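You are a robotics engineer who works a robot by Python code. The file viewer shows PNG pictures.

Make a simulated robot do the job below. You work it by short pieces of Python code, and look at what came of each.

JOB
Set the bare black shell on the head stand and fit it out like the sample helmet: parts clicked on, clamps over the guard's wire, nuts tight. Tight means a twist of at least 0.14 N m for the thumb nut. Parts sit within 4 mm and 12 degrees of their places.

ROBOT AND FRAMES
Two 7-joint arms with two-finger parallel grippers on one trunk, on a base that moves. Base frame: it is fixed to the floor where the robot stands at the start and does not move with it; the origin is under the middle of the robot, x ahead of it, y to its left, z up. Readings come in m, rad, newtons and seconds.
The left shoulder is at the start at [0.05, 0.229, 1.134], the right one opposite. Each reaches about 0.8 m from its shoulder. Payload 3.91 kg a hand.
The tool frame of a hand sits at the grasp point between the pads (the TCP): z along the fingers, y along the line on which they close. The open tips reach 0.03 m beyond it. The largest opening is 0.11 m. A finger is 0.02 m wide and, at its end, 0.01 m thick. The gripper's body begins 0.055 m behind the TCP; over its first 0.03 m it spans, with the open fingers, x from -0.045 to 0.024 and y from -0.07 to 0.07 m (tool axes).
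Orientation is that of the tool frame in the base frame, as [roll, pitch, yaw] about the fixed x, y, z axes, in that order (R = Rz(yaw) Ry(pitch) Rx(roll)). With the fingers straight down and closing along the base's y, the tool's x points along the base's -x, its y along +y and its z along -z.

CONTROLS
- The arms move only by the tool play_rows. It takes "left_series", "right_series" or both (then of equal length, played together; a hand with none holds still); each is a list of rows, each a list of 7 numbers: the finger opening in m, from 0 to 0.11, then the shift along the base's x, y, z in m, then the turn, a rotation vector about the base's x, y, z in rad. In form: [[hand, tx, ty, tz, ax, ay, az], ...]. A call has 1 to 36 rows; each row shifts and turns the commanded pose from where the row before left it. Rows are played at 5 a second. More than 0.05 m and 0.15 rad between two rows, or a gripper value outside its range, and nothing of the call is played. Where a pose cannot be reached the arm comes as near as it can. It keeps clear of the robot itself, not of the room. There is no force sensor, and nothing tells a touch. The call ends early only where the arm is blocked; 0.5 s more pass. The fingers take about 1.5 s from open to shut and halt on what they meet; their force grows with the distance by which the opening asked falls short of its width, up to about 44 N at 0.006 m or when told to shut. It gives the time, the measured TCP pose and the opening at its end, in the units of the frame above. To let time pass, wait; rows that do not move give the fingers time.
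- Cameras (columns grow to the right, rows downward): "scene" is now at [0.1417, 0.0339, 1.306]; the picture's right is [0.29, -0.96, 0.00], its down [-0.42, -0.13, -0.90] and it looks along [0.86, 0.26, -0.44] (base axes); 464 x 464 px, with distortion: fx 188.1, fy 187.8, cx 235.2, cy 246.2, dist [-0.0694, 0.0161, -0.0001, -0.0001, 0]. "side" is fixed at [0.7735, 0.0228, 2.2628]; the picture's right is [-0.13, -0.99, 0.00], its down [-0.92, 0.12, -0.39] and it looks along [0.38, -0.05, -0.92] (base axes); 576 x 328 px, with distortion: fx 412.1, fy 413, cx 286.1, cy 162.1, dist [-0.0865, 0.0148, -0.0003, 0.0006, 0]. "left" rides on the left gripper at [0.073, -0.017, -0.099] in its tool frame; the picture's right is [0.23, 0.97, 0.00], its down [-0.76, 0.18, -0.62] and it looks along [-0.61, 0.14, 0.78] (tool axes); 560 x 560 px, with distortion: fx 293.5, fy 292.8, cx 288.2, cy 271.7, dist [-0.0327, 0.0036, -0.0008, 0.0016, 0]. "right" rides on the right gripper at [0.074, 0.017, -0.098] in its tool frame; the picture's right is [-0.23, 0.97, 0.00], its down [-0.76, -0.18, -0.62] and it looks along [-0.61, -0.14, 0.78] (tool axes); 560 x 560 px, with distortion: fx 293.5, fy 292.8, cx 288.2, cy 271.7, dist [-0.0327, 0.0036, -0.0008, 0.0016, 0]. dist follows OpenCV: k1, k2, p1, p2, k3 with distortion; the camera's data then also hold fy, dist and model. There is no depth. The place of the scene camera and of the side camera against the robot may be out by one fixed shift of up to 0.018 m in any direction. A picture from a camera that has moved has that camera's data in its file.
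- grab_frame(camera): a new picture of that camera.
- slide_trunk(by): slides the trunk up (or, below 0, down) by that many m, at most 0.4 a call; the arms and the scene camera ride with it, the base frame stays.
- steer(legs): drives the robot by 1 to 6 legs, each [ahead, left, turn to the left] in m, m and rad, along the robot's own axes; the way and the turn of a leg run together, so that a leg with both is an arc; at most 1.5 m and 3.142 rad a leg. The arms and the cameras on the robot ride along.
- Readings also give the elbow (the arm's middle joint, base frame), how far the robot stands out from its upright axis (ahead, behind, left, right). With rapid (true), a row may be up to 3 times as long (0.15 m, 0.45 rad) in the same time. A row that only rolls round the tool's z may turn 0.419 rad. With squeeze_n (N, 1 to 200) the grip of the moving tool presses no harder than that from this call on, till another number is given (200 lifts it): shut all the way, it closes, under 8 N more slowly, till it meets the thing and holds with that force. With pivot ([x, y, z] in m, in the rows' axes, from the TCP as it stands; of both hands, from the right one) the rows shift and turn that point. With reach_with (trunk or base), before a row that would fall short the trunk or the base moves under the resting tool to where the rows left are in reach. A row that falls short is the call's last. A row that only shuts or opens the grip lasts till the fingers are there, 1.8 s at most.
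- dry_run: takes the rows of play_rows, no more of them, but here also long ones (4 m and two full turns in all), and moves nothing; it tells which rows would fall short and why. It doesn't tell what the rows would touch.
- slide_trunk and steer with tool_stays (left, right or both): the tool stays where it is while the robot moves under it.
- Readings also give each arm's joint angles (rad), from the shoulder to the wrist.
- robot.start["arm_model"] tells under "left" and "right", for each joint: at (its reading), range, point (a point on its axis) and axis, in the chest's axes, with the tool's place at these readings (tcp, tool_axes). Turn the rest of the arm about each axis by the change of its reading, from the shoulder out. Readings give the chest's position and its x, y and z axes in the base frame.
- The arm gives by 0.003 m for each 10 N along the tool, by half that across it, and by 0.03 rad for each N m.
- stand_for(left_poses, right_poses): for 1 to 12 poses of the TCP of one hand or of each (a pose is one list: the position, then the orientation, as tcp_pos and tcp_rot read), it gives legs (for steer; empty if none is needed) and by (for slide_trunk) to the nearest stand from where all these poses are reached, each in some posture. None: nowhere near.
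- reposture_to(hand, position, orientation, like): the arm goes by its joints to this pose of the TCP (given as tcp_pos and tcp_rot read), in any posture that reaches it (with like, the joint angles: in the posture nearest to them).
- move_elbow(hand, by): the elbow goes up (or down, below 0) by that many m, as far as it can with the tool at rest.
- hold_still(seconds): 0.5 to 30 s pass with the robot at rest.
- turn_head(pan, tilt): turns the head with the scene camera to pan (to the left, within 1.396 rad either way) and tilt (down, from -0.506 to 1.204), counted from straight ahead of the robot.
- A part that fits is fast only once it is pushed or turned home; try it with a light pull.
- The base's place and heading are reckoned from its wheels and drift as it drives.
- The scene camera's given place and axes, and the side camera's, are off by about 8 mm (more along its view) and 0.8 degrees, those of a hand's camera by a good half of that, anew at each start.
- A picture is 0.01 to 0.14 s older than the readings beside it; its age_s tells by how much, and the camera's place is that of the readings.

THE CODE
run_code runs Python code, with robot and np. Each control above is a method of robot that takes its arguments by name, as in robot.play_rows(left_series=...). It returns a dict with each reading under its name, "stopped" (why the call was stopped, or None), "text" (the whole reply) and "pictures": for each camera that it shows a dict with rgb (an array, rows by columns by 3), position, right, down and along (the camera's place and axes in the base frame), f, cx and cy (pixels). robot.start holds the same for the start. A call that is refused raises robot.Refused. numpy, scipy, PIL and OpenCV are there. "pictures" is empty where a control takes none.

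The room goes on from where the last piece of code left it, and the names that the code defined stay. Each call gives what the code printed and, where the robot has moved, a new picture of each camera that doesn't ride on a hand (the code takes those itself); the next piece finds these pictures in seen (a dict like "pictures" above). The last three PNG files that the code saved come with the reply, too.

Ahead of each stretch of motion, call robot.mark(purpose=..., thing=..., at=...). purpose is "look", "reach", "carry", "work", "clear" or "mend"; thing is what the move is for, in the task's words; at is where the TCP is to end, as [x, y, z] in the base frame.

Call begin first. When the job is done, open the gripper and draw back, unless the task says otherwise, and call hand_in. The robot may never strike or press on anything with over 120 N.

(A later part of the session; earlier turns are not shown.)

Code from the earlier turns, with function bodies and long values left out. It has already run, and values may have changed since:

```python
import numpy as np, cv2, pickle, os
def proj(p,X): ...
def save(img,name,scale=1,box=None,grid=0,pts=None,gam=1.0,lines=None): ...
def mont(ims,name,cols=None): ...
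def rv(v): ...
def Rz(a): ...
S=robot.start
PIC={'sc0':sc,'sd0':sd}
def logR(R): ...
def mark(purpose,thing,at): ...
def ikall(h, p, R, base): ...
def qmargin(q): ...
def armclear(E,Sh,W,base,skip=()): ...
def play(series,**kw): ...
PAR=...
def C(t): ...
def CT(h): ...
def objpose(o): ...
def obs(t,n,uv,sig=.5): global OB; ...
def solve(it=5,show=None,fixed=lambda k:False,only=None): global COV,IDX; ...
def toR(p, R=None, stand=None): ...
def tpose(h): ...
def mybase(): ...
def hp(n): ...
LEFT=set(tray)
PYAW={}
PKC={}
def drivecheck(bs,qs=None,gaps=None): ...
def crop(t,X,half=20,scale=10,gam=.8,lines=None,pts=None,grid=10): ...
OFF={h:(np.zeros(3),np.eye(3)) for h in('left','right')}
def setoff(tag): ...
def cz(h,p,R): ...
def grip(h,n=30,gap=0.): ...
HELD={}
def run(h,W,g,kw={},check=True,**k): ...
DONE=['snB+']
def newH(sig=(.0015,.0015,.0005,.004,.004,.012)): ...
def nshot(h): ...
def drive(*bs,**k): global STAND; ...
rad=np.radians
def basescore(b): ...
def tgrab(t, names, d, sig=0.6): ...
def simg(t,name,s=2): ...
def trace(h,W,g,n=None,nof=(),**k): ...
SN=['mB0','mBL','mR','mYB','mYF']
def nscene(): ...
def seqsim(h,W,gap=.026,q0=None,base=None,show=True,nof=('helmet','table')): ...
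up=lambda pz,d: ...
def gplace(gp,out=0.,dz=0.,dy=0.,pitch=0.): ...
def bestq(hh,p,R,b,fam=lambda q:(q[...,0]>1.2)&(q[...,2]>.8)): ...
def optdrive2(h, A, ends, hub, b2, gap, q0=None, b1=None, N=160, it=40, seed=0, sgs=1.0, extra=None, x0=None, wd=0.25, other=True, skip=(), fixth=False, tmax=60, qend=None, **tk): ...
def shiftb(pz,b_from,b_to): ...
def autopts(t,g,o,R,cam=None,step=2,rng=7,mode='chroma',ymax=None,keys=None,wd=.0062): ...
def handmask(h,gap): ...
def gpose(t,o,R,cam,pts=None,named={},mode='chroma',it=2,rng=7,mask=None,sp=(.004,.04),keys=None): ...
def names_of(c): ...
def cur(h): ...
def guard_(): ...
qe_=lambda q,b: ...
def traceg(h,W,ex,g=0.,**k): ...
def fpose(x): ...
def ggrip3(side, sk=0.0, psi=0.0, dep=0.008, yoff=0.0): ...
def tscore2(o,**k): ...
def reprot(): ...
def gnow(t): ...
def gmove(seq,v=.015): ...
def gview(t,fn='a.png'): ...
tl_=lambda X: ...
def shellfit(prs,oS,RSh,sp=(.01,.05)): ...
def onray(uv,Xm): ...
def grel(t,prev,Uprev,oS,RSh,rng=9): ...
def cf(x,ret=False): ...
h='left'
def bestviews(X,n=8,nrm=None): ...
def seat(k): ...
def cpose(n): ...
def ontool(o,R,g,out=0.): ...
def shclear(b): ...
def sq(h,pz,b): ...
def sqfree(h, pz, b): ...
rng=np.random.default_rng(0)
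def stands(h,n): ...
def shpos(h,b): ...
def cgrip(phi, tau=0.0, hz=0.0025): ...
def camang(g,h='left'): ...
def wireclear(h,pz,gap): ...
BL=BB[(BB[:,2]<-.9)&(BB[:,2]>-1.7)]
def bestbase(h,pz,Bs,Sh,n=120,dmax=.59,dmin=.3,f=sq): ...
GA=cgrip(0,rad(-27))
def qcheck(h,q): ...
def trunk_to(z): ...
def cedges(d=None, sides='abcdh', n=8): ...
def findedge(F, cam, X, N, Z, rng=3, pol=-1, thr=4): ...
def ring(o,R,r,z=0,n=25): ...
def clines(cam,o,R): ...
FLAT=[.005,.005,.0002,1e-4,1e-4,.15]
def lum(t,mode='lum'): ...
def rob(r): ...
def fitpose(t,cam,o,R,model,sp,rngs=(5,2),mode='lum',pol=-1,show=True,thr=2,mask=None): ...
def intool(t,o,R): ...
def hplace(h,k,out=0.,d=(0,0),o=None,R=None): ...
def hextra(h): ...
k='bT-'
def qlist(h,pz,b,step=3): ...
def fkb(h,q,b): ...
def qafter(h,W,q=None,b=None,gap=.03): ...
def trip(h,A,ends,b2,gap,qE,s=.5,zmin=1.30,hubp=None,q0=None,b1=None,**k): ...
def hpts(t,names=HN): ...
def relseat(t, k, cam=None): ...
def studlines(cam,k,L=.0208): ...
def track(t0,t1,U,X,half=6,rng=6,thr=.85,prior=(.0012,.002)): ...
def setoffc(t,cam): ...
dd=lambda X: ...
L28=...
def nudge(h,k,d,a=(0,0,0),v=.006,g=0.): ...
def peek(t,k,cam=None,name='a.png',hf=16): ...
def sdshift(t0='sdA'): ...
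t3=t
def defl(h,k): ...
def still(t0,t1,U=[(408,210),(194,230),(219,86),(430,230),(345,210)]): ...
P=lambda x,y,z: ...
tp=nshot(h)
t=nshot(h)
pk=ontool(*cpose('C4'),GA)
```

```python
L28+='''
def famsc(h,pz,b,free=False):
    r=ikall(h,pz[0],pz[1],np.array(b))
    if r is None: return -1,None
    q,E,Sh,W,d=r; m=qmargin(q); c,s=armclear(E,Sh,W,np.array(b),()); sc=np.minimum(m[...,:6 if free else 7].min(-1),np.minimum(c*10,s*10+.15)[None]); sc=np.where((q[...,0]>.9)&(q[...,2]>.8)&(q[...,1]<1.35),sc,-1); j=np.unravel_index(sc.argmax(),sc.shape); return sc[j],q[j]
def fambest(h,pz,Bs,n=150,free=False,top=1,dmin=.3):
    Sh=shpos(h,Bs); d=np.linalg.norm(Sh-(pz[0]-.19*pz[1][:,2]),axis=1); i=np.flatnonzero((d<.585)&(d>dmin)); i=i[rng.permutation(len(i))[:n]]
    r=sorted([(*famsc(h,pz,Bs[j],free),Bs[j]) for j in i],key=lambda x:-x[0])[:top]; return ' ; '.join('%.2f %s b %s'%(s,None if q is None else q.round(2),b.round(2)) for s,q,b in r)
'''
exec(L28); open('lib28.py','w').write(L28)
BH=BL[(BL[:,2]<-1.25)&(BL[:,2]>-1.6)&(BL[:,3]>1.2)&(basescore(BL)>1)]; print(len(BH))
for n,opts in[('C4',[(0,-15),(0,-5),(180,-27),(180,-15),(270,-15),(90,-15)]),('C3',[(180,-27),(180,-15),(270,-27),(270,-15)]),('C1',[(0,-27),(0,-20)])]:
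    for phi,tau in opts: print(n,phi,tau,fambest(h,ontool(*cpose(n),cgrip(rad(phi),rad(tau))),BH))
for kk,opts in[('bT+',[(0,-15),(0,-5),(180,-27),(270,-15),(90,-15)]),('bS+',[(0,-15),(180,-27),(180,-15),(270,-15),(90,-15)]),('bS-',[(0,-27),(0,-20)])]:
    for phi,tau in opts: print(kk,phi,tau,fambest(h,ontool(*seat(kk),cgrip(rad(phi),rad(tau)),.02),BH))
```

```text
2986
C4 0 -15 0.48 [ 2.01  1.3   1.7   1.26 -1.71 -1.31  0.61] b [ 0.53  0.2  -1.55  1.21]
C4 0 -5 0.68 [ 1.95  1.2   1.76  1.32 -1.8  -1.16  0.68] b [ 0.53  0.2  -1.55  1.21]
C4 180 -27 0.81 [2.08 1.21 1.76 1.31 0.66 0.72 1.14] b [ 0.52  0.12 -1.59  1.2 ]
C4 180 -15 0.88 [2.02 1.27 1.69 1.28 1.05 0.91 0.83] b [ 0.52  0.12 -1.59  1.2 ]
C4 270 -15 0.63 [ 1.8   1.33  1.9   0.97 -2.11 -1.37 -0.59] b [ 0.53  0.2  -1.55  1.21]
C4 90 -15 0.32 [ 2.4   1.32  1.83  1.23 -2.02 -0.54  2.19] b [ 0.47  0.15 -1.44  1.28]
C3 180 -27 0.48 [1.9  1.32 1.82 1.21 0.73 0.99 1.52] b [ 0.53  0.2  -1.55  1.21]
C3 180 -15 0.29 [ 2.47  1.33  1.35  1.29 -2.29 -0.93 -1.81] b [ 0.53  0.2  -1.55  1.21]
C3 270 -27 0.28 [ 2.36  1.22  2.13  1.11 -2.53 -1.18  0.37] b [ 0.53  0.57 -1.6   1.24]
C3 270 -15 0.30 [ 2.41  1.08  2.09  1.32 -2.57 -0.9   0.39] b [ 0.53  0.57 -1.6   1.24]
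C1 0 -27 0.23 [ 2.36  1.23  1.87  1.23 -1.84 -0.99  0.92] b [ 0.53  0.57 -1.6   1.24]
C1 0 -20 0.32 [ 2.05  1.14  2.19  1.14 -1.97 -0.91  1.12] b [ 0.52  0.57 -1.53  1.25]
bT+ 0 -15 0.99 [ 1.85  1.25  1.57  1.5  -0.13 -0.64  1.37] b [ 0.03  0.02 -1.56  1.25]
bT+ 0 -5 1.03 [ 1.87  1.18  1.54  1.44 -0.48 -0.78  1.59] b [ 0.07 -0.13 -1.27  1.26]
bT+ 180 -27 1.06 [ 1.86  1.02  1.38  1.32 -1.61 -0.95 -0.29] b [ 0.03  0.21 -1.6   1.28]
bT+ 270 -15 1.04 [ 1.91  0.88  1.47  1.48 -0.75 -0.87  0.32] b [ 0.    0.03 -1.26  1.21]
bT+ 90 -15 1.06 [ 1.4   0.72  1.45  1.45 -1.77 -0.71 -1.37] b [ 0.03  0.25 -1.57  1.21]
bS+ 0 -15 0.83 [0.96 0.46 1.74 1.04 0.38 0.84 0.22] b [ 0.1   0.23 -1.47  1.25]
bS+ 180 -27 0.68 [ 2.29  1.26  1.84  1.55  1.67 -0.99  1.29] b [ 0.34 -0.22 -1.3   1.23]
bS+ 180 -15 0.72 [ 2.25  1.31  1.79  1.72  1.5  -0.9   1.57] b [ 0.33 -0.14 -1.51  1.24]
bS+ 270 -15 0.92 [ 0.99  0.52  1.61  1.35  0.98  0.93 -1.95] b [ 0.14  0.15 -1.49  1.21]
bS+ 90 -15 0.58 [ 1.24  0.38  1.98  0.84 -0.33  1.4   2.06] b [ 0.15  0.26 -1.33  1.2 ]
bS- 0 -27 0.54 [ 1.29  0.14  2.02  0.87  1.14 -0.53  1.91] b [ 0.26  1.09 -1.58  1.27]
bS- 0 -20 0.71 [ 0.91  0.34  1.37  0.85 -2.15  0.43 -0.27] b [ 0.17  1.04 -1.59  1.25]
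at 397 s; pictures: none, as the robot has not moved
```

```python
GBk=cgrip(rad(180),rad(-27))
pk=ontool(*cpose('C4'),GBk); ends=[up(pk,.12),up(pk,.05),pk]; a0=tpose(h); A=[a0]
best=[]
for sd,(s,hubp) in enumerate([(.4,(.80,.42,1.29)),(.7,(.82,.5,1.29)),(.85,(.82,.55,1.2))]):
    best.append(trip(h,A,ends,(.50,.13,-1.5,1.258),.032,[2.08,1.1,1.76,1.4,.66,.72,1.14],s,hubp=hubp,it=40,seed=sd,tmax=30,sgs=.8))
```

```text
cem 40 its best 0.773
m 1.35 arm 5.52 self 4.02 body 5.86 fing 3.54 err 1.16 el 4.08 rows 7 q [2.46 0.04 1.82 1.88 0.77 0.09 0.33]
m 1.55 arm 1.50 self 4.20 body 3.26 fing 3.89 err 1.49 el 1.31 rows 12 q [1.32 0.76 2.1  0.77 0.93 1.2  1.67]
[1. 1. 1. 1. 1.] b2 [ 0.478  0.335 -1.452  1.258] drive 0.45 hub [0.841 0.425 1.289] -> [1.207 0.174 1.291]
cem 40 its best 0.773
m 1.33 arm 5.52 self 4.33 body 5.51 fing 4.30 err 1.40 el 3.58 rows 11 q [2.13 0.16 1.48 1.68 0.8  0.71 0.65]
m 1.56 arm 1.50 self 5.25 body 3.25 fing 3.69 err 1.49 el 1.31 rows 9 q [1.32 0.76 2.1  0.77 0.94 1.2  1.67]
[1. 1. 1. 1. 1.] b2 [ 0.477  0.335 -1.452  1.258] drive 0.45 hub [0.84  0.495 1.282] -> [1.207 0.243 1.281]
cem 40 its best 0.773
m 1.30 arm 5.52 self 4.65 body 5.78 fing 4.10 err 1.43 el 4.09 rows 10 q [2.33 0.18 1.51 1.89 0.82 0.4  0.38]
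m 1.56 arm 1.51 self 5.06 body 2.42 fing 3.24 err 1.49 el 1.31 rows 9 q [1.32 0.76 2.1  0.77 0.94 1.2  1.67]
[1. 1. 1. 1. 1.] b2 [ 0.477  0.334 -1.451  1.258] drive 0.45 hub [0.828 0.569 1.274] -> [1.195 0.317 1.273]
at 397 s; pictures: none, as the robot has not moved
```

```python
PL=trip(h,A,ends,(.50,.2,-1.5,1.258),.032,[1.8,1.0,1.9,1.2,.75,.9,1.3],.55,hubp=(.83,.47,1.29),it=45,seed=1,tmax=30,sgs=.8,el=2.2,wd=.1)
HELD[h]=(-GBk[1].T@GBk[0],GBk[1].T); k='bT+'
e2=[hplace(h,k,.075,(.01,0)),hplace(h,k,.04,(.018,0)),hplace(h,k,0)]; A2=[pk,up(pk,.06),up(pk,.12)]
for b in[(.05,.25,-1.5,1.258),(.1,.1,-1.5,1.258)]: qlist(h,e2[-1],b,3)
R2=[]
for sd,qE in enumerate(([1.86,1.02,1.38,1.32,-1.61,-.95,-.29],[1.86,1.02,1.38,1.32,1.53,.95,2.7])):
    R2.append(trip(h,A2,e2,(.08,.22,-1.5,1.258),.018,qE,.5,hubp=(1.23,.2,1.29),q0=PL['qe'],b1=PL['b2'],extra=hextra(h),it=40,seed=sd,tmax=30,fing=.5,arm=1.2))
```

```text
cem 45 its best 0.835
m 1.34 arm 5.52 self 4.18 body 5.94 fing 4.12 err 1.04 el 3.86 rows 9 q [2.07 0.07 1.51 1.79 1.07 0.55 0.4 ]
m 1.78 arm 2.97 self 4.84 body 3.39 fing 4.16 err 1.50 el 2.21 rows 10 q [1.37 0.6  2.03 1.13 1.07 1.07 1.44]
[1. 1. 1. 1. 1.] b2 [ 0.513  0.283 -1.408  1.258] drive 0.52 hub [0.841 0.462 1.282] -> [1.247 0.192 1.28 ]
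(0.05, 0.25, -1.5, 1.258) d 0.50
   0 6 0.47 [ 2.37  0.76  1.55  1.36 -2.39 -0.58  0.08] [0.52 0.09 1.41]
   0 9 0.93 [ 2.04  0.77  1.48  1.36 -1.92 -0.79 -0.14] [0.53 0.05 1.35]
   0 12 0.97 [ 1.7   0.8   1.41  1.36 -1.58 -1.04 -0.19] [0.53 0.03 1.29]
   0 15 0.72 [ 1.34  0.85  1.36  1.36 -1.29 -1.29 -0.16] [0.54 0.05 1.22]
   0 18 0.49 [ 0.97  0.9   1.34  1.36 -1.01 -1.52 -0.05] [0.55 0.09 1.16]
   0 21 0.30 [ 0.58  0.96  1.35  1.36 -0.7  -1.7   0.11] [0.55 0.14 1.12]
   0 33 0.32 [ 1.86  2.12 -1.44  1.36  0.74 -1.68  1.06] [0.55 0.37 1.22]
   0 36 0.41 [ 1.41  2.16 -1.37  1.36  1.04 -1.49  1.21] [0.54 0.39 1.29]
   0 39 0.36 [ 1.    2.21 -1.34  1.36  1.33 -1.26  1.31] [0.53 0.37 1.35]
   0 42 0.30 [ 0.62  2.26 -1.35  1.36  1.62 -1.01  1.34] [0.53 0.34 1.41]
   1 33 0.32 [ 1.86  2.12 -1.44  1.36 -2.4   1.68 -2.08] [0.55 0.37 1.22]
   1 36 0.41 [ 1.41  2.16 -1.37  1.36 -2.1   1.49 -1.93] [0.54 0.39 1.29]
   1 39 0.36 [ 1.    2.21 -1.34  1.36 -1.81  1.26 -1.83] [0.53 0.37 1.35]
   1 42 0.30 [ 0.62  2.26 -1.35  1.36 -1.52  1.01 -1.81] [0.53 0.34 1.41]
(0.1, 0.1, -1.5, 1.258) d 0.47
   0 6 0.33 [ 2.64  0.87  1.18  1.52 -1.96 -0.57 -0.59] [0.59 0.   1.42]
   0 9 0.74 [ 2.22  0.97  1.22  1.52 -1.61 -0.84 -0.68] [ 0.61 -0.04  1.36]
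   0 12 0.89 [ 1.74  1.05  1.34  1.52 -1.34 -1.11 -0.64] [ 0.62 -0.05  1.29]
   0 15 0.64 [ 1.19  1.09  1.53  1.52 -1.09 -1.37 -0.54] [ 0.62 -0.03  1.21]
   0 18 0.41 [ 0.63  1.07  1.74  1.52 -0.82 -1.59 -0.39] [0.62 0.01 1.15]
   1 6 0.33 [2.64 0.87 1.18 1.52 1.18 0.57 2.55] [0.59 0.   1.42]
   1 9 0.54 [2.22 0.97 1.22 1.52 1.53 0.84 2.47] [ 0.61 -0.04  1.36]
   1 12 0.50 [1.74 1.05 1.34 1.52 1.8  1.11 2.5 ] [ 0.62 -0.05  1.29]
   1 15 0.40 [1.19 1.09 1.53 1.52 2.05 1.37 2.6 ] [ 0.62 -0.03  1.21]
cem 40 its best 0.704
m 1.30 arm 3.36 self 4.72 body 3.39 fing 3.61 err 1.49 el 2.35 rows 17 q [ 1.5  -0.01  1.57  1.84  0.21  0.53  0.13]
m 1.31 arm 5.52 self 4.10 body 4.49 fing 0.81 err 1.01 el 4.21 rows 18 q [ 2.36  0.32  1.63  2.03 -1.98 -0.4  -0.4 ]
[1. 1. 1. 1. 1.] b2 [ 0.192  0.239 -1.409  1.258] drive 0.32 hub [1.208 0.226 1.23 ] -> [0.887 0.18  1.23 ]
cem 40 its best 0.794
m 1.45 arm 3.36 self 5.89 body 3.39 fing 3.39 err 1.50 el 2.35 rows 11 q [1.97 0.35 1.22 1.51 1.04 1.57 2.04]
m 1.31 arm 5.52 self 5.08 body 6.00 fing 0.81 err 1.50 el 3.44 rows 10 q [1.64 0.31 1.41 2.03 1.67 1.08 2.66]
[1. 1. 1. 1. 1.] b2 [ 0.193  0.256 -1.409  1.258] drive 0.32 hub [1.186 0.22  1.262] -> [0.866 0.192 1.262]
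at 397 s; pictures: none, as the robot has not moved
```

```python
trace(h,PL['W1'],.032)
mark('reach','clamp',toR(pk[0]))
run(h,PL['W1'],.032); qcheck(h,PL['q']); t=nshot(h); simg(t,'a.png'); print(t); drivecheck([PL['b2']]); print(shclear(PL['b2']))
```

```text
0 [0.83  0.41  1.159] {'helmet': (22.6, [-10, 12, 30])}
1 [0.833 0.414 1.175] {'helmet': (24.9, [-10, 13, 30])}
2 [0.835 0.419 1.19 ] {'helmet': (34.6, [-10, 14, 30])}
3 [0.838 0.423 1.205] {}
4 [0.84  0.428 1.22 ] {}
5 [0.841 0.434 1.233] {}
6 [0.841 0.441 1.246] {}
7 [0.841 0.448 1.258] {}
8 [0.841 0.455 1.27 ] {}
9 [0.841 0.46  1.278] {}
10 [0.841 0.462 1.282] {}
left at [0.8322 0.4838 1.2816] meas-cmd mm [-2.7  0.8 -0.5] deg [-0.1  -0.05  0.09] gap 0.0317 q [2.23 0.07 1.62 1.79 0.77 0.42 0.6 ] elb [0.4  0.34 1.45] cz 1.2599
q diff [ 0.16  0.01  0.12 -0.   -0.3  -0.13  0.2 ] margin 0.47
l142
wheel-leg 0.440  edge 0.015 | left hand 0.053 helmet arm 0.138 end [1.25 0.19 1.28] | right hand 0.155 sample arm 0.138 end [ 0.49 -0.23  1.32]
[0.08]
at 400 s; pictures: scene, side, a.png
```

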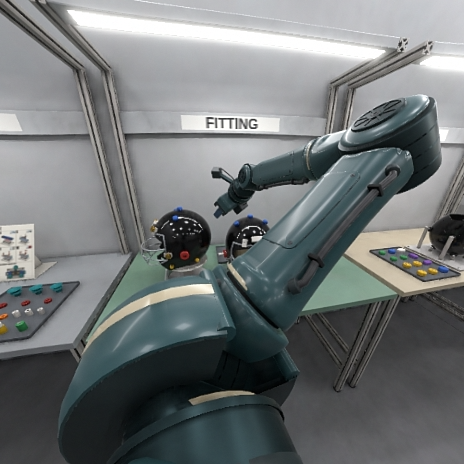

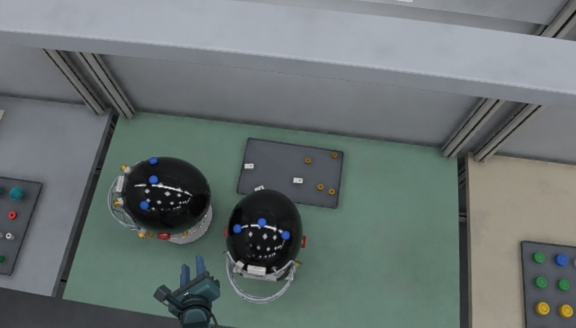

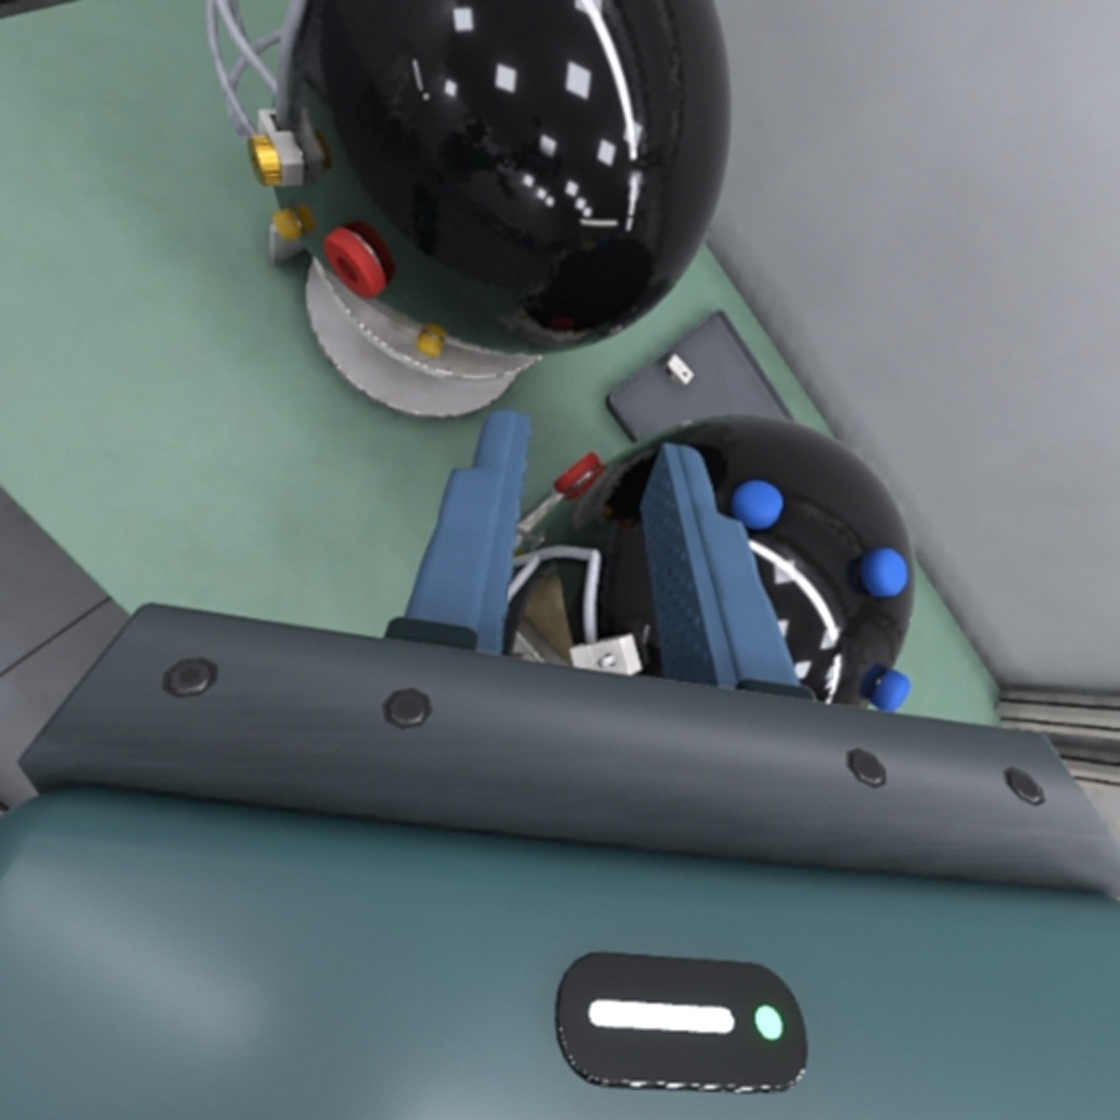

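```python
b2=PL['b2'].copy(); b2[0]-=.003
drive(b2); t=nshot(h); print(t)
save(PIC[t],'b.png',2,pts=[proj(C(t),PAR['p',n]) for n in sorted(LEFT)])
```

```text
legs [[0.356 0.353 0.042]] base [ 0.5176  0.2844 -1.4175  1.2595] stand 18 t 403.4
l143
at 403 s; pictures: scene, side, b.png
```

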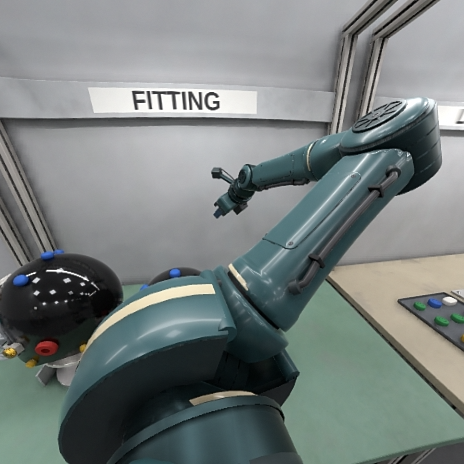

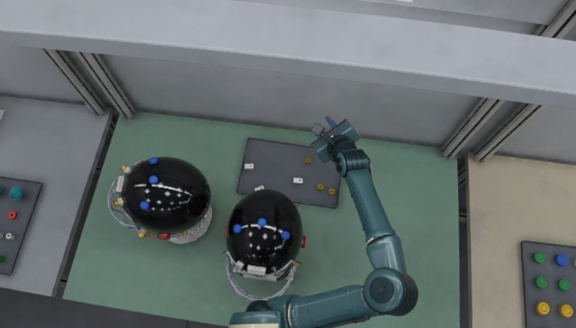

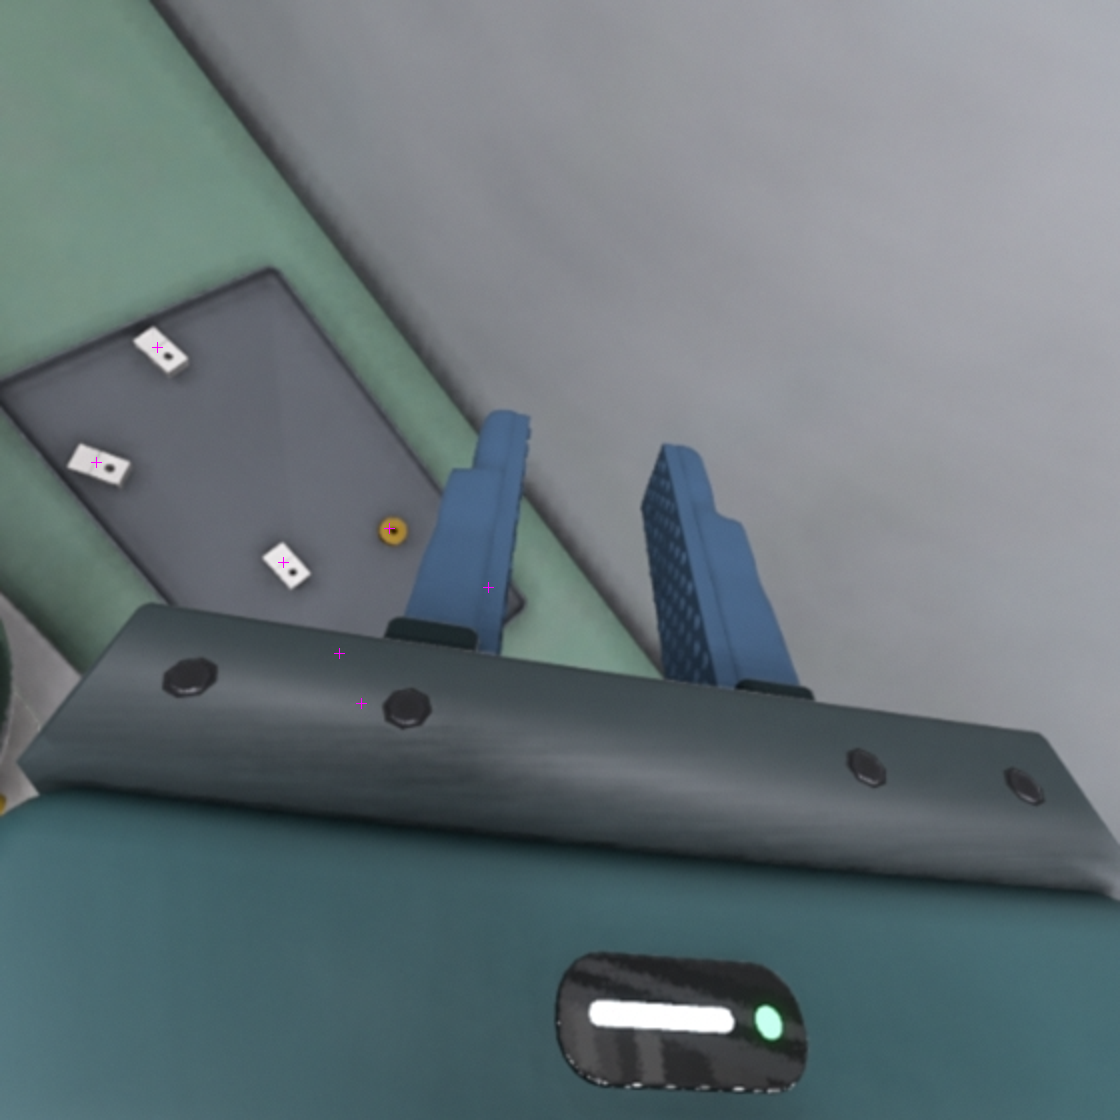

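```python
L28+='''
def hover(h,W,gap,mm=.22,ma=.02,g=None):
    out,q=seqsim(h,W,gap)
    if min(o[0] for o in out)>mm and min(o[1] for o in out)>ma and min(o[2] for o in out)>1:
        run(h,W,gap if g is None else g); qcheck(h,q); t=nshot(h); print(t); return t
    raise Exception('not run')
def cdown(h,t,n,G_,gap=.029,off=(0,0,0)):
    oC,RC,U=fitpose(t,C(t),*cpose(n),cedges(sides='abcd'),FLAT); setoff(t)
    pk=ontool(oC+RC@np.array(off),RC,G_); run(h,[tpose(h),cz(h,*up(pk,.015)),cz(h,*pk)],gap,v=.015)
    t=nshot(h); o,R,U=fitpose(t,C(t),oC,RC,cedges(sides='abcd'),[.005,.005,.001,1e-4,1e-4,.15])
    c,F=intool(t,o,R); print('clamp in tool',(c*1e3).round(1),'want',(-G_[1].T@G_[0]*1e3).round(1)); HELD[h]=(c,F); return t
def cgrab(h,n):
    grip(h,30); print('gap',S[h+'_finger_gap']); t=nshot(h); c,F=HELD[h]; c=c*[1,0,1]; yy=np.argmax(np.abs(F[1])); a=np.cross(F[:,yy],np.array([0,np.sign(F[1,yy]),0])); F=rv(a)@F
    c1,F1,U=fitpose(t,CT(h),c,F,cedges(sides='abcd'),[.002,.002,.0005,.005,.005,.005]); print((c1*1e3).round(2),F1.round(3)); HELD[h]=(c1,F1); LEFT.discard(n); PKC.clear()
    mont([crop(t,proj(CT(h),c1+F1@[.006,0,.011]),60,7,.9,lines=clines(CT(h),c1,F1),grid=0)],'a.png'); return t
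'''
exec(L28); open('lib28.py','w').write(L28)
tgrab(t,['C1','C3','C4','N2'],np.array([1.7,1.2]))
t=hover(h,[tpose(h),PL['W2'][1],up(pk,.12),up(pk,.035)],.032); simg(t,'a.png')
```

```text
C1 [1.4 1. ] C3 [1.  0.9] C4 [1.3 1.2] N2 [1.2 1.2] l143 4 rms 0.20 worst C3 [0.3 0.1] | nuis [-0.1  0.   0.2] [-0.01  0.   -0.01]
base [ 0.5174  0.2854 -1.4155  1.2595] sd [1.8 3.7 4.9]
1 m 0.51 arm 0.138 self 4.58 err 1.5 [1.92 0.29 1.68 1.59 0.81 0.8  1.03] {}
2 m 0.71 arm 0.103 self 6.08 err 1.5 [1.74 0.56 1.85 1.32 0.84 1.11 1.37] {}
3 m 0.52 arm 0.088 self 7.09 err 1.5 [1.56 0.62 2.04 1.22 0.89 1.01 1.45] {}
left at [1.234  0.2565 0.955 ] meas-cmd mm [-0.4  2.7  1.2] deg [ 0.04  0.24 -0.03] gap 0.0317 q [1.56 0.61 2.03 1.24 0.91 1.02 1.43] elb [0.98 0.08 1.24] cz 1.2591
q diff [ 0.   -0.01 -0.01  0.02  0.02  0.   -0.02] margin 0.53
l144
at 406 s; pictures: scene, side, a.png
```

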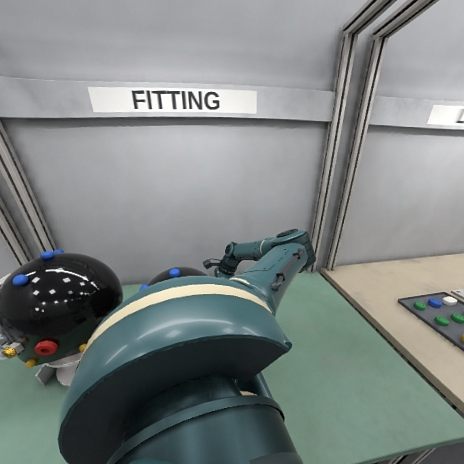

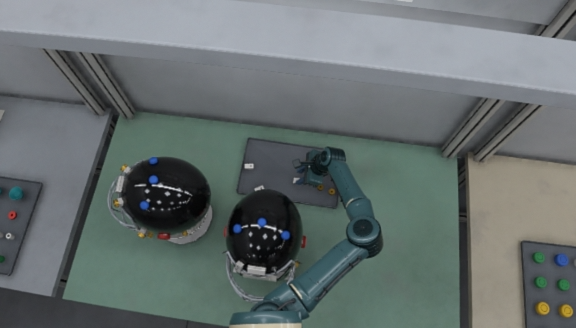

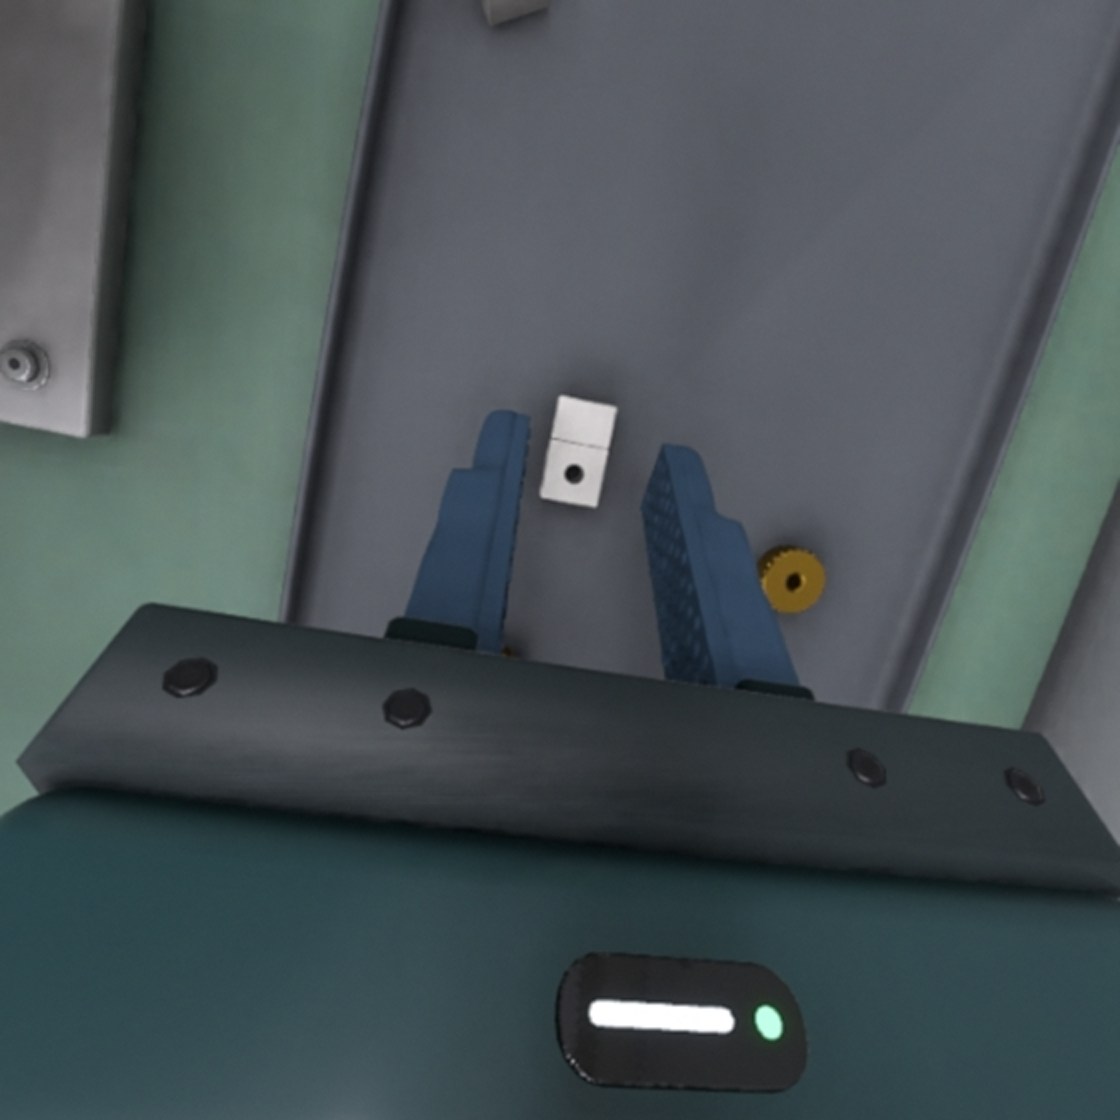

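```python
tgrab(t,['C4'],np.zeros(2))
t=cdown(h,t,'C4',GBk)
e=HELD[h][0]+GBk[1].T@GBk[0]
if np.abs(e).max()<.0028: t=cgrab(h,'C4')
```

```text
C4 [-1.1 -0.4] l144 1 rms 0.05 worst C4 [0. 0.] | nuis [0.2 0.1 0. ] [-0.    0.01  0.  ]
base [ 0.5181  0.2849 -1.4152  1.2591] sd [1.5 3.5 4.9]
l144 n 48/48 res 0.10 d mm [-0.27  0.15  0.17] deg [-0.  -0.   0.2] sd [0.04 0.04 0.18 0.01 0.01 0.19]
offset cmd-true mm [ 0.7 -3.2 -1.1] deg [ 0.   -0.18  0.01]
left at [1.2329 0.252  0.9174] meas-cmd mm [-1.6  1.7 -0.4] deg [-0.01 -0.16 -0.08] gap 0.0285 q [1.47 0.63 2.12 1.17 0.92 0.98 1.49] elb [0.98 0.08 1.22] cz 1.2596
l145 n 48/48 res 0.10 d mm [-0.91  0.32 -1.17] deg [0.  0.  0.1] sd [0.03 0.04 0.23 0.01 0.01 0.15]
clamp in tool [-5.5 -0.2 35. ] want [-5.5 -0.  35.1]
gap 0.0173
l146 n 44/48 res 0.17 d mm [1.31 0.29 0.12] deg [ 0.1 -0.   0.2] sd [0.06 0.08 0.23 0.28 0.28 0.16]
[-4.25 -0.29 35.46] [[ 0.892 -0.002  0.452]
 [-0.003 -1.     0.002]
 [ 0.452 -0.003 -0.892]]
at 408 s; pictures: scene, side, a.png
```

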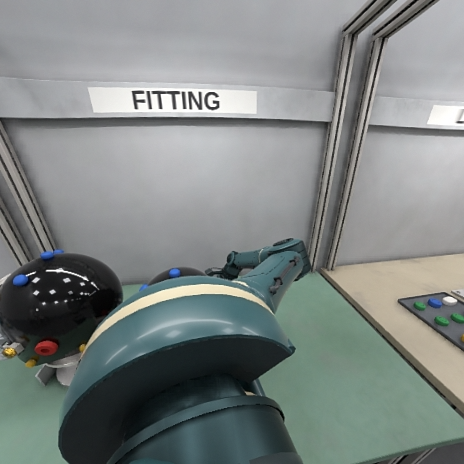

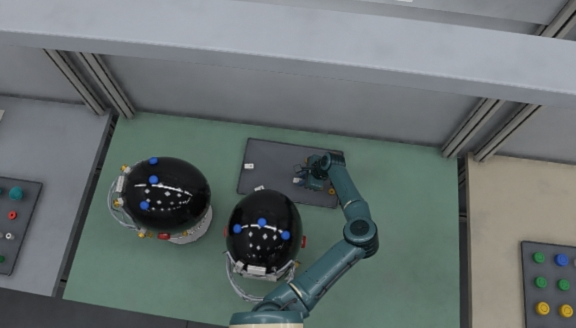

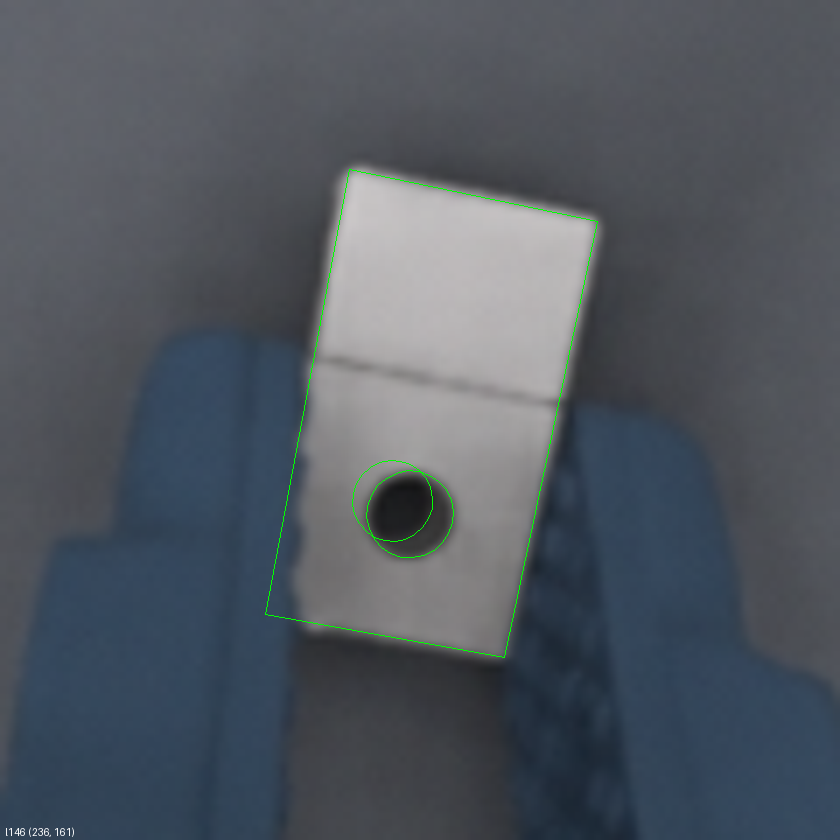

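```python
OFF[h]=(np.zeros(3),np.eye(3)); k='bT+'
ends=[hplace(h,k,.078,(.012,0)),hplace(h,k,.04,(.019,0)),hplace(h,k,0)]; a0=tpose(h); A=[a0,up(a0,.05),up(a0,.10)]
R2=[]
for sd,(s,b2) in enumerate([(.5,(.15,.2,-1.42)),(.8,(.14,.12,-1.42))]):
    R2.append(trip(h,A,ends,(*b2,mybase()[3]),.018,[1.74,.7,1.34,1.7,1.7,1.1,2.5],s,hubp=(1.2,.2,1.27),extra=hextra(h),it=40,seed=sd,tmax=30,fing=.5,arm=1.2,m=1.6))
```

```text
cem 40 its best 0.785
m 1.61 arm 3.43 self 6.19 body 3.59 fing 3.66 err 1.50 el 2.37 rows 10 q [2.07 0.44 1.3  1.42 0.95 1.52 2.12]
m 1.60 arm 5.52 self 5.63 body 6.00 fing 0.84 err 1.50 el 3.23 rows 10 q [1.84 0.48 1.45 1.9  1.62 0.93 2.56]
[1. 1. 1. 1. 1.] b2 [ 0.16   0.207 -1.411  1.26 ] drive 0.37 hub [1.209 0.24  1.25 ] -> [0.852 0.165 1.25 ]
cem 40 its best 0.788
m 1.60 arm 3.43 self 5.24 body 2.77 fing 3.56 err 1.50 el 2.37 rows 15 q [1.94 0.19 1.28 1.82 1.17 1.21 2.52]
m 1.60 arm 5.52 self 5.29 body 6.02 fing 0.84 err 1.50 el 4.07 rows 5 q [1.87 0.44 1.46 1.93 1.6  0.89 2.56]
[1. 1. 1. 1. 1.] b2 [ 0.168  0.211 -1.397  1.26 ] drive 0.36 hub [1.184 0.231 1.243] -> [0.835 0.169 1.243]
at 408 s; pictures: none, as the robot has not moved
```

```python
PL=R2[1]; trace(h,PL['W1'],.018,nof=('table',))
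mark('carry','clamp',toR(ends[-1][0]))
run(h,PL['W1'],0.); qcheck(h,PL['q']); print('gap',S[h+'_finger_gap']); drivecheck([PL['b2']])
```

```text
0 [1.24  0.231 0.941] {}
1 [1.24  0.231 0.984] {}
2 [1.238 0.231 1.025] {}
3 [1.234 0.232 1.045] {}
4 [1.231 0.234 1.063] {}
5 [1.227 0.235 1.082] {}
6 [1.223 0.236 1.101] {}
7 [1.219 0.237 1.12 ] {}
8 [1.216 0.238 1.138] {}
9 [1.211 0.238 1.154] {}
10 [1.207 0.237 1.169] {}
11 [1.202 0.236 1.184] {}
12 [1.198 0.235 1.199] {}
13 [1.193 0.233 1.214] {}
14 [1.189 0.232 1.229] {}
15 [1.186 0.231 1.239] {}
16 [1.184 0.231 1.243] {}
left at [1.1808 0.2516 1.2431] meas-cmd mm [ 1.7  1.3 -0.2] deg [ 0.06 -0.08  0.04] gap 0.0172 q [1.95 0.19 1.28 1.82 1.17 1.21 2.52] elb [0.87 0.03 1.38] cz 1.2594
q diff [ 0.01 -0.    0.    0.   -0.   -0.01 -0.01] margin 0.49
gap 0.0172
wheel-leg 0.440  edge 0.011 | left hand 0.048 helmet arm 0.138 end [0.83 0.17 1.24] | right hand 0.155 sample arm 0.138 end [ 0.15 -0.31  1.32]
at 412 s; pictures: scene, side
```

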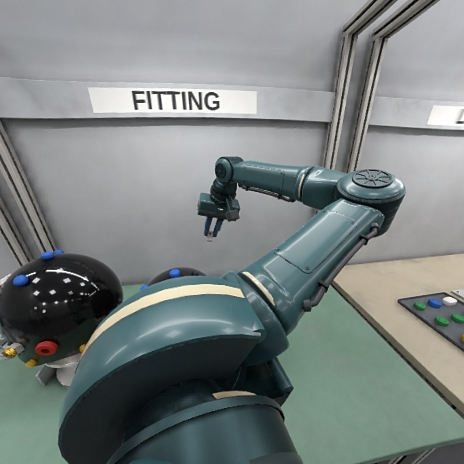

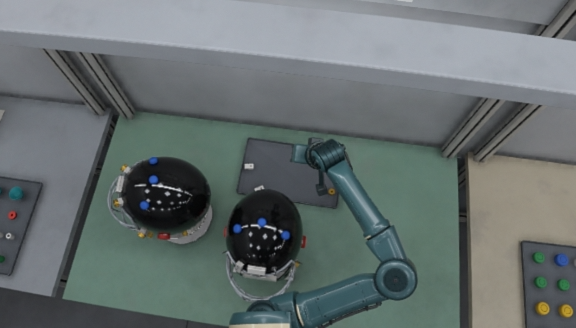

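```python
drive(PL['b2']); t=nshot(h); ts=nscene(); print(t,ts); tgrab(ts,SN,np.zeros(2))
HN=['v0t','vSt+','vSt-','bT+','bT-','bTt+','bTt-','bS-','bSt-','bS+','bSt+']
def hpts(t,names=None): return [proj(C(t),hp(n)) for n in (names or HN)]
save(PIC[t],'a.png',2,pts=hpts(t))
mont([crop(t,(hp(n)+hp(n[:2]+'t'+n[2]))/2,24,10,.8,pts=hpts(t)) for n in('bT+','bS+','bT-') if 0<proj(C(t),hp(n)).min() and proj(C(t),hp(n)).max()<560],'b.png')
```

```text
legs [[ 0.016 -0.358  0.017]] base [ 0.1719  0.2094 -1.4039  1.2597] stand 19 t 415.7
l147 sc41
mB0 [1.5 0.3] mBL [ 1.5 -0.4] mR [ 1.1 -0.2] mYB [ 0.9 -0.2] mYF [ 1.1 -0.4] sc41 5 rms 0.24 worst mB0 [-0.2 -0.4] | nuis [ 0.  -0.1 -0. ] [ 0.02 -0.   -0.  ]
base [ 0.1716  0.2091 -1.3993  1.2597] sd [5.  7.6 8.4]
at 416 s; pictures: scene, side, a.png, b.png
```

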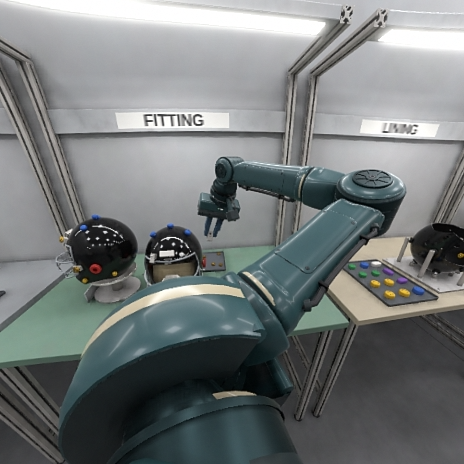

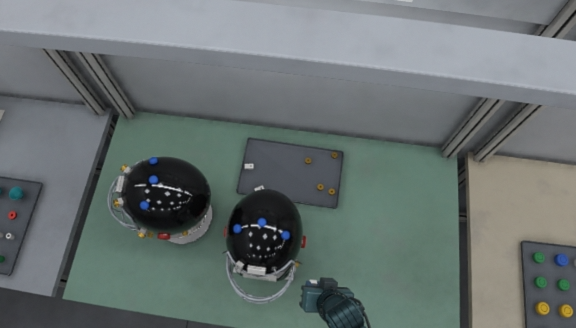

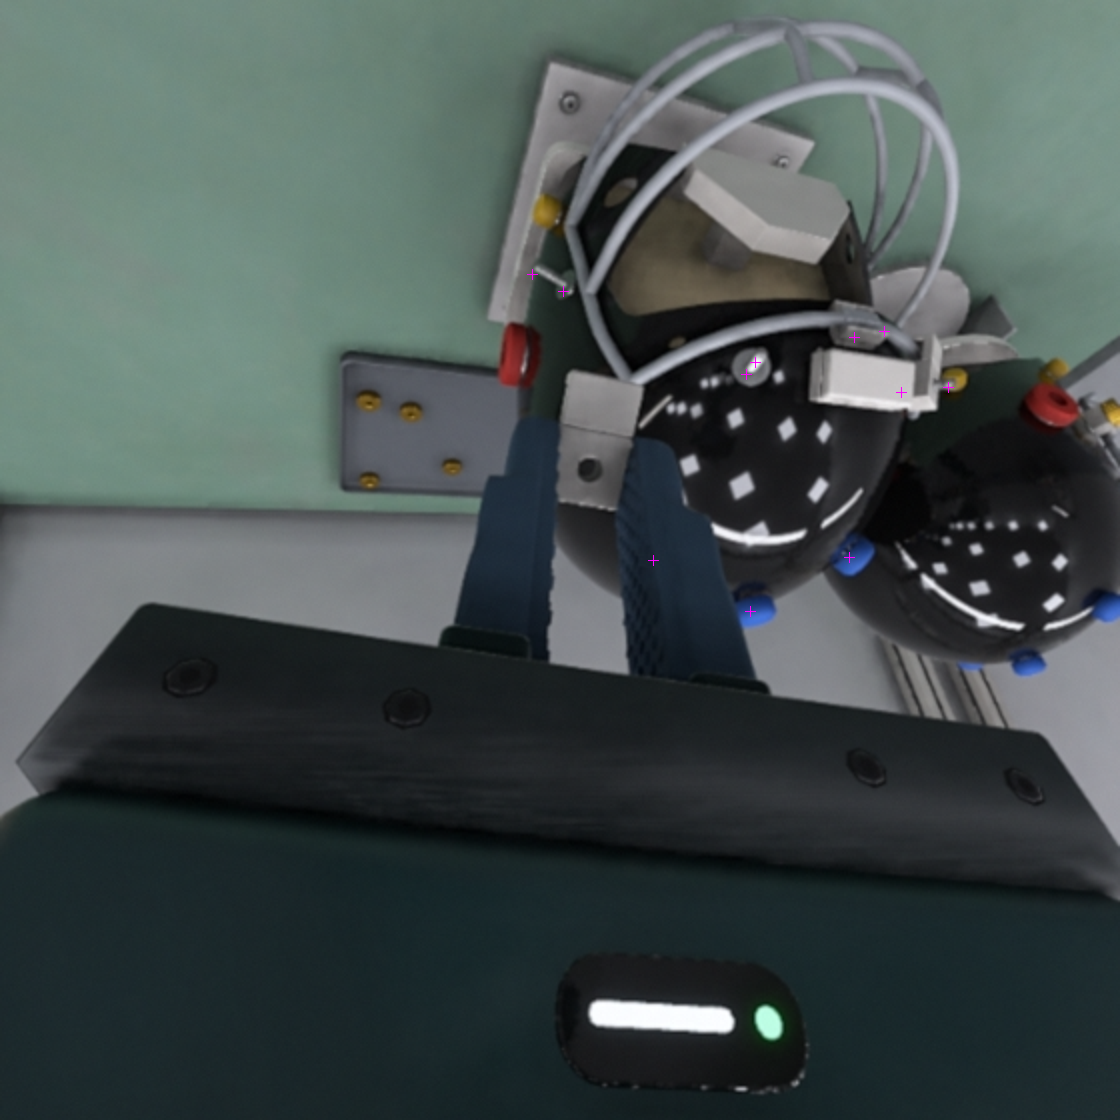

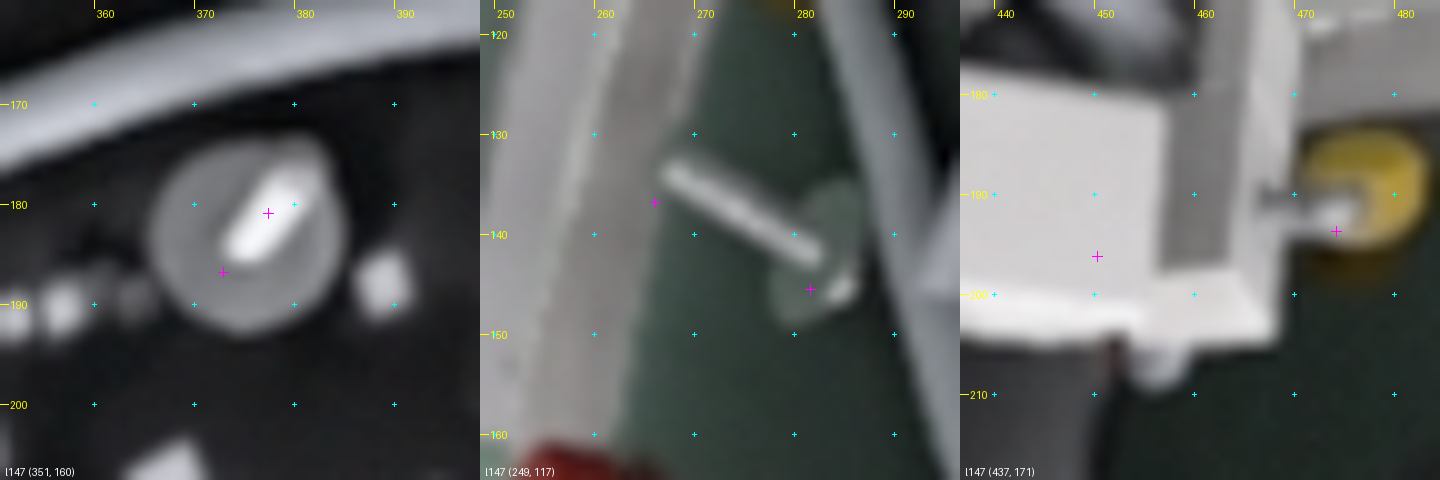

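```python
newH()
for n,u in {'bT+':(375.2,183.2),'bTt+':(379.7,176.3),'bS+':(282.,141.8),'bSt+':(267.4,133.3),'bTt-':(476.5,191.3)}.items(): obs(t,'H:'+n,u,.5)
solve(4,show=(t,ts)); print(objpose('H')[0],np.degrees(logR(objpose('H')[1]@Rz(np.pi))).round(2),mybase())
W=[tpose(h),hplace(h,k,.078,(.014,-.004)),hplace(h,k,.04,(.02,-.003))]; print(proj(CT(h),W[-1][1].T@(hp(k)-W[-1][0])),wireclear(h,W[-1],.018))
t=hover(h,W,.018,g=0.); save(PIC[t],'a.png',2,pts=hpts(t))
mont([crop(t,proj(C(t),hp(k))+[0,-15],45,10,.8,lines=clines(CT(h),*HELD[h]),pts=hpts(t))],'b.png')
```

```text
sc41 5 rms 0.24 worst mB0 [-0.1 -0.4] | nuis [ 0.  0. -0.] [ 0.   -0.01 -0.01]
l147 5 rms 0.42 worst H:bSt+ [-0.5 -0.3] | nuis [ 0.   0.3 -0.1] [-0.   -0.   -0.01]
[0.9944 0.3267 1.0746] [0.08 0.12 0.28] [ 0.1748  0.2066 -1.3952  1.2597]
[275.0441 255.5045] 0.03490664781786204
1 m 0.31 arm 0.138 self 5.21 err 1.5 [1.89 0.18 1.39 2.2  1.55 0.92 2.52] {}
2 m 0.35 arm 0.138 self 5.54 err 1.5 [1.88 0.29 1.46 2.12 1.63 0.88 2.48] {}
left at [0.8215 0.2654 1.162 ] meas-cmd mm [-0.   1.3  2.5] deg [-0.07 -0.14 -0.02] gap 0.0172 q [1.87 0.29 1.45 2.12 1.63 0.9  2.48] elb [ 0.55 -0.04  1.35] cz 1.2597
q diff [-0.01  0.   -0.01  0.    0.    0.02  0.  ] margin 0.39
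l148
at 418 s; pictures: scene, side, a.png, b.png
```

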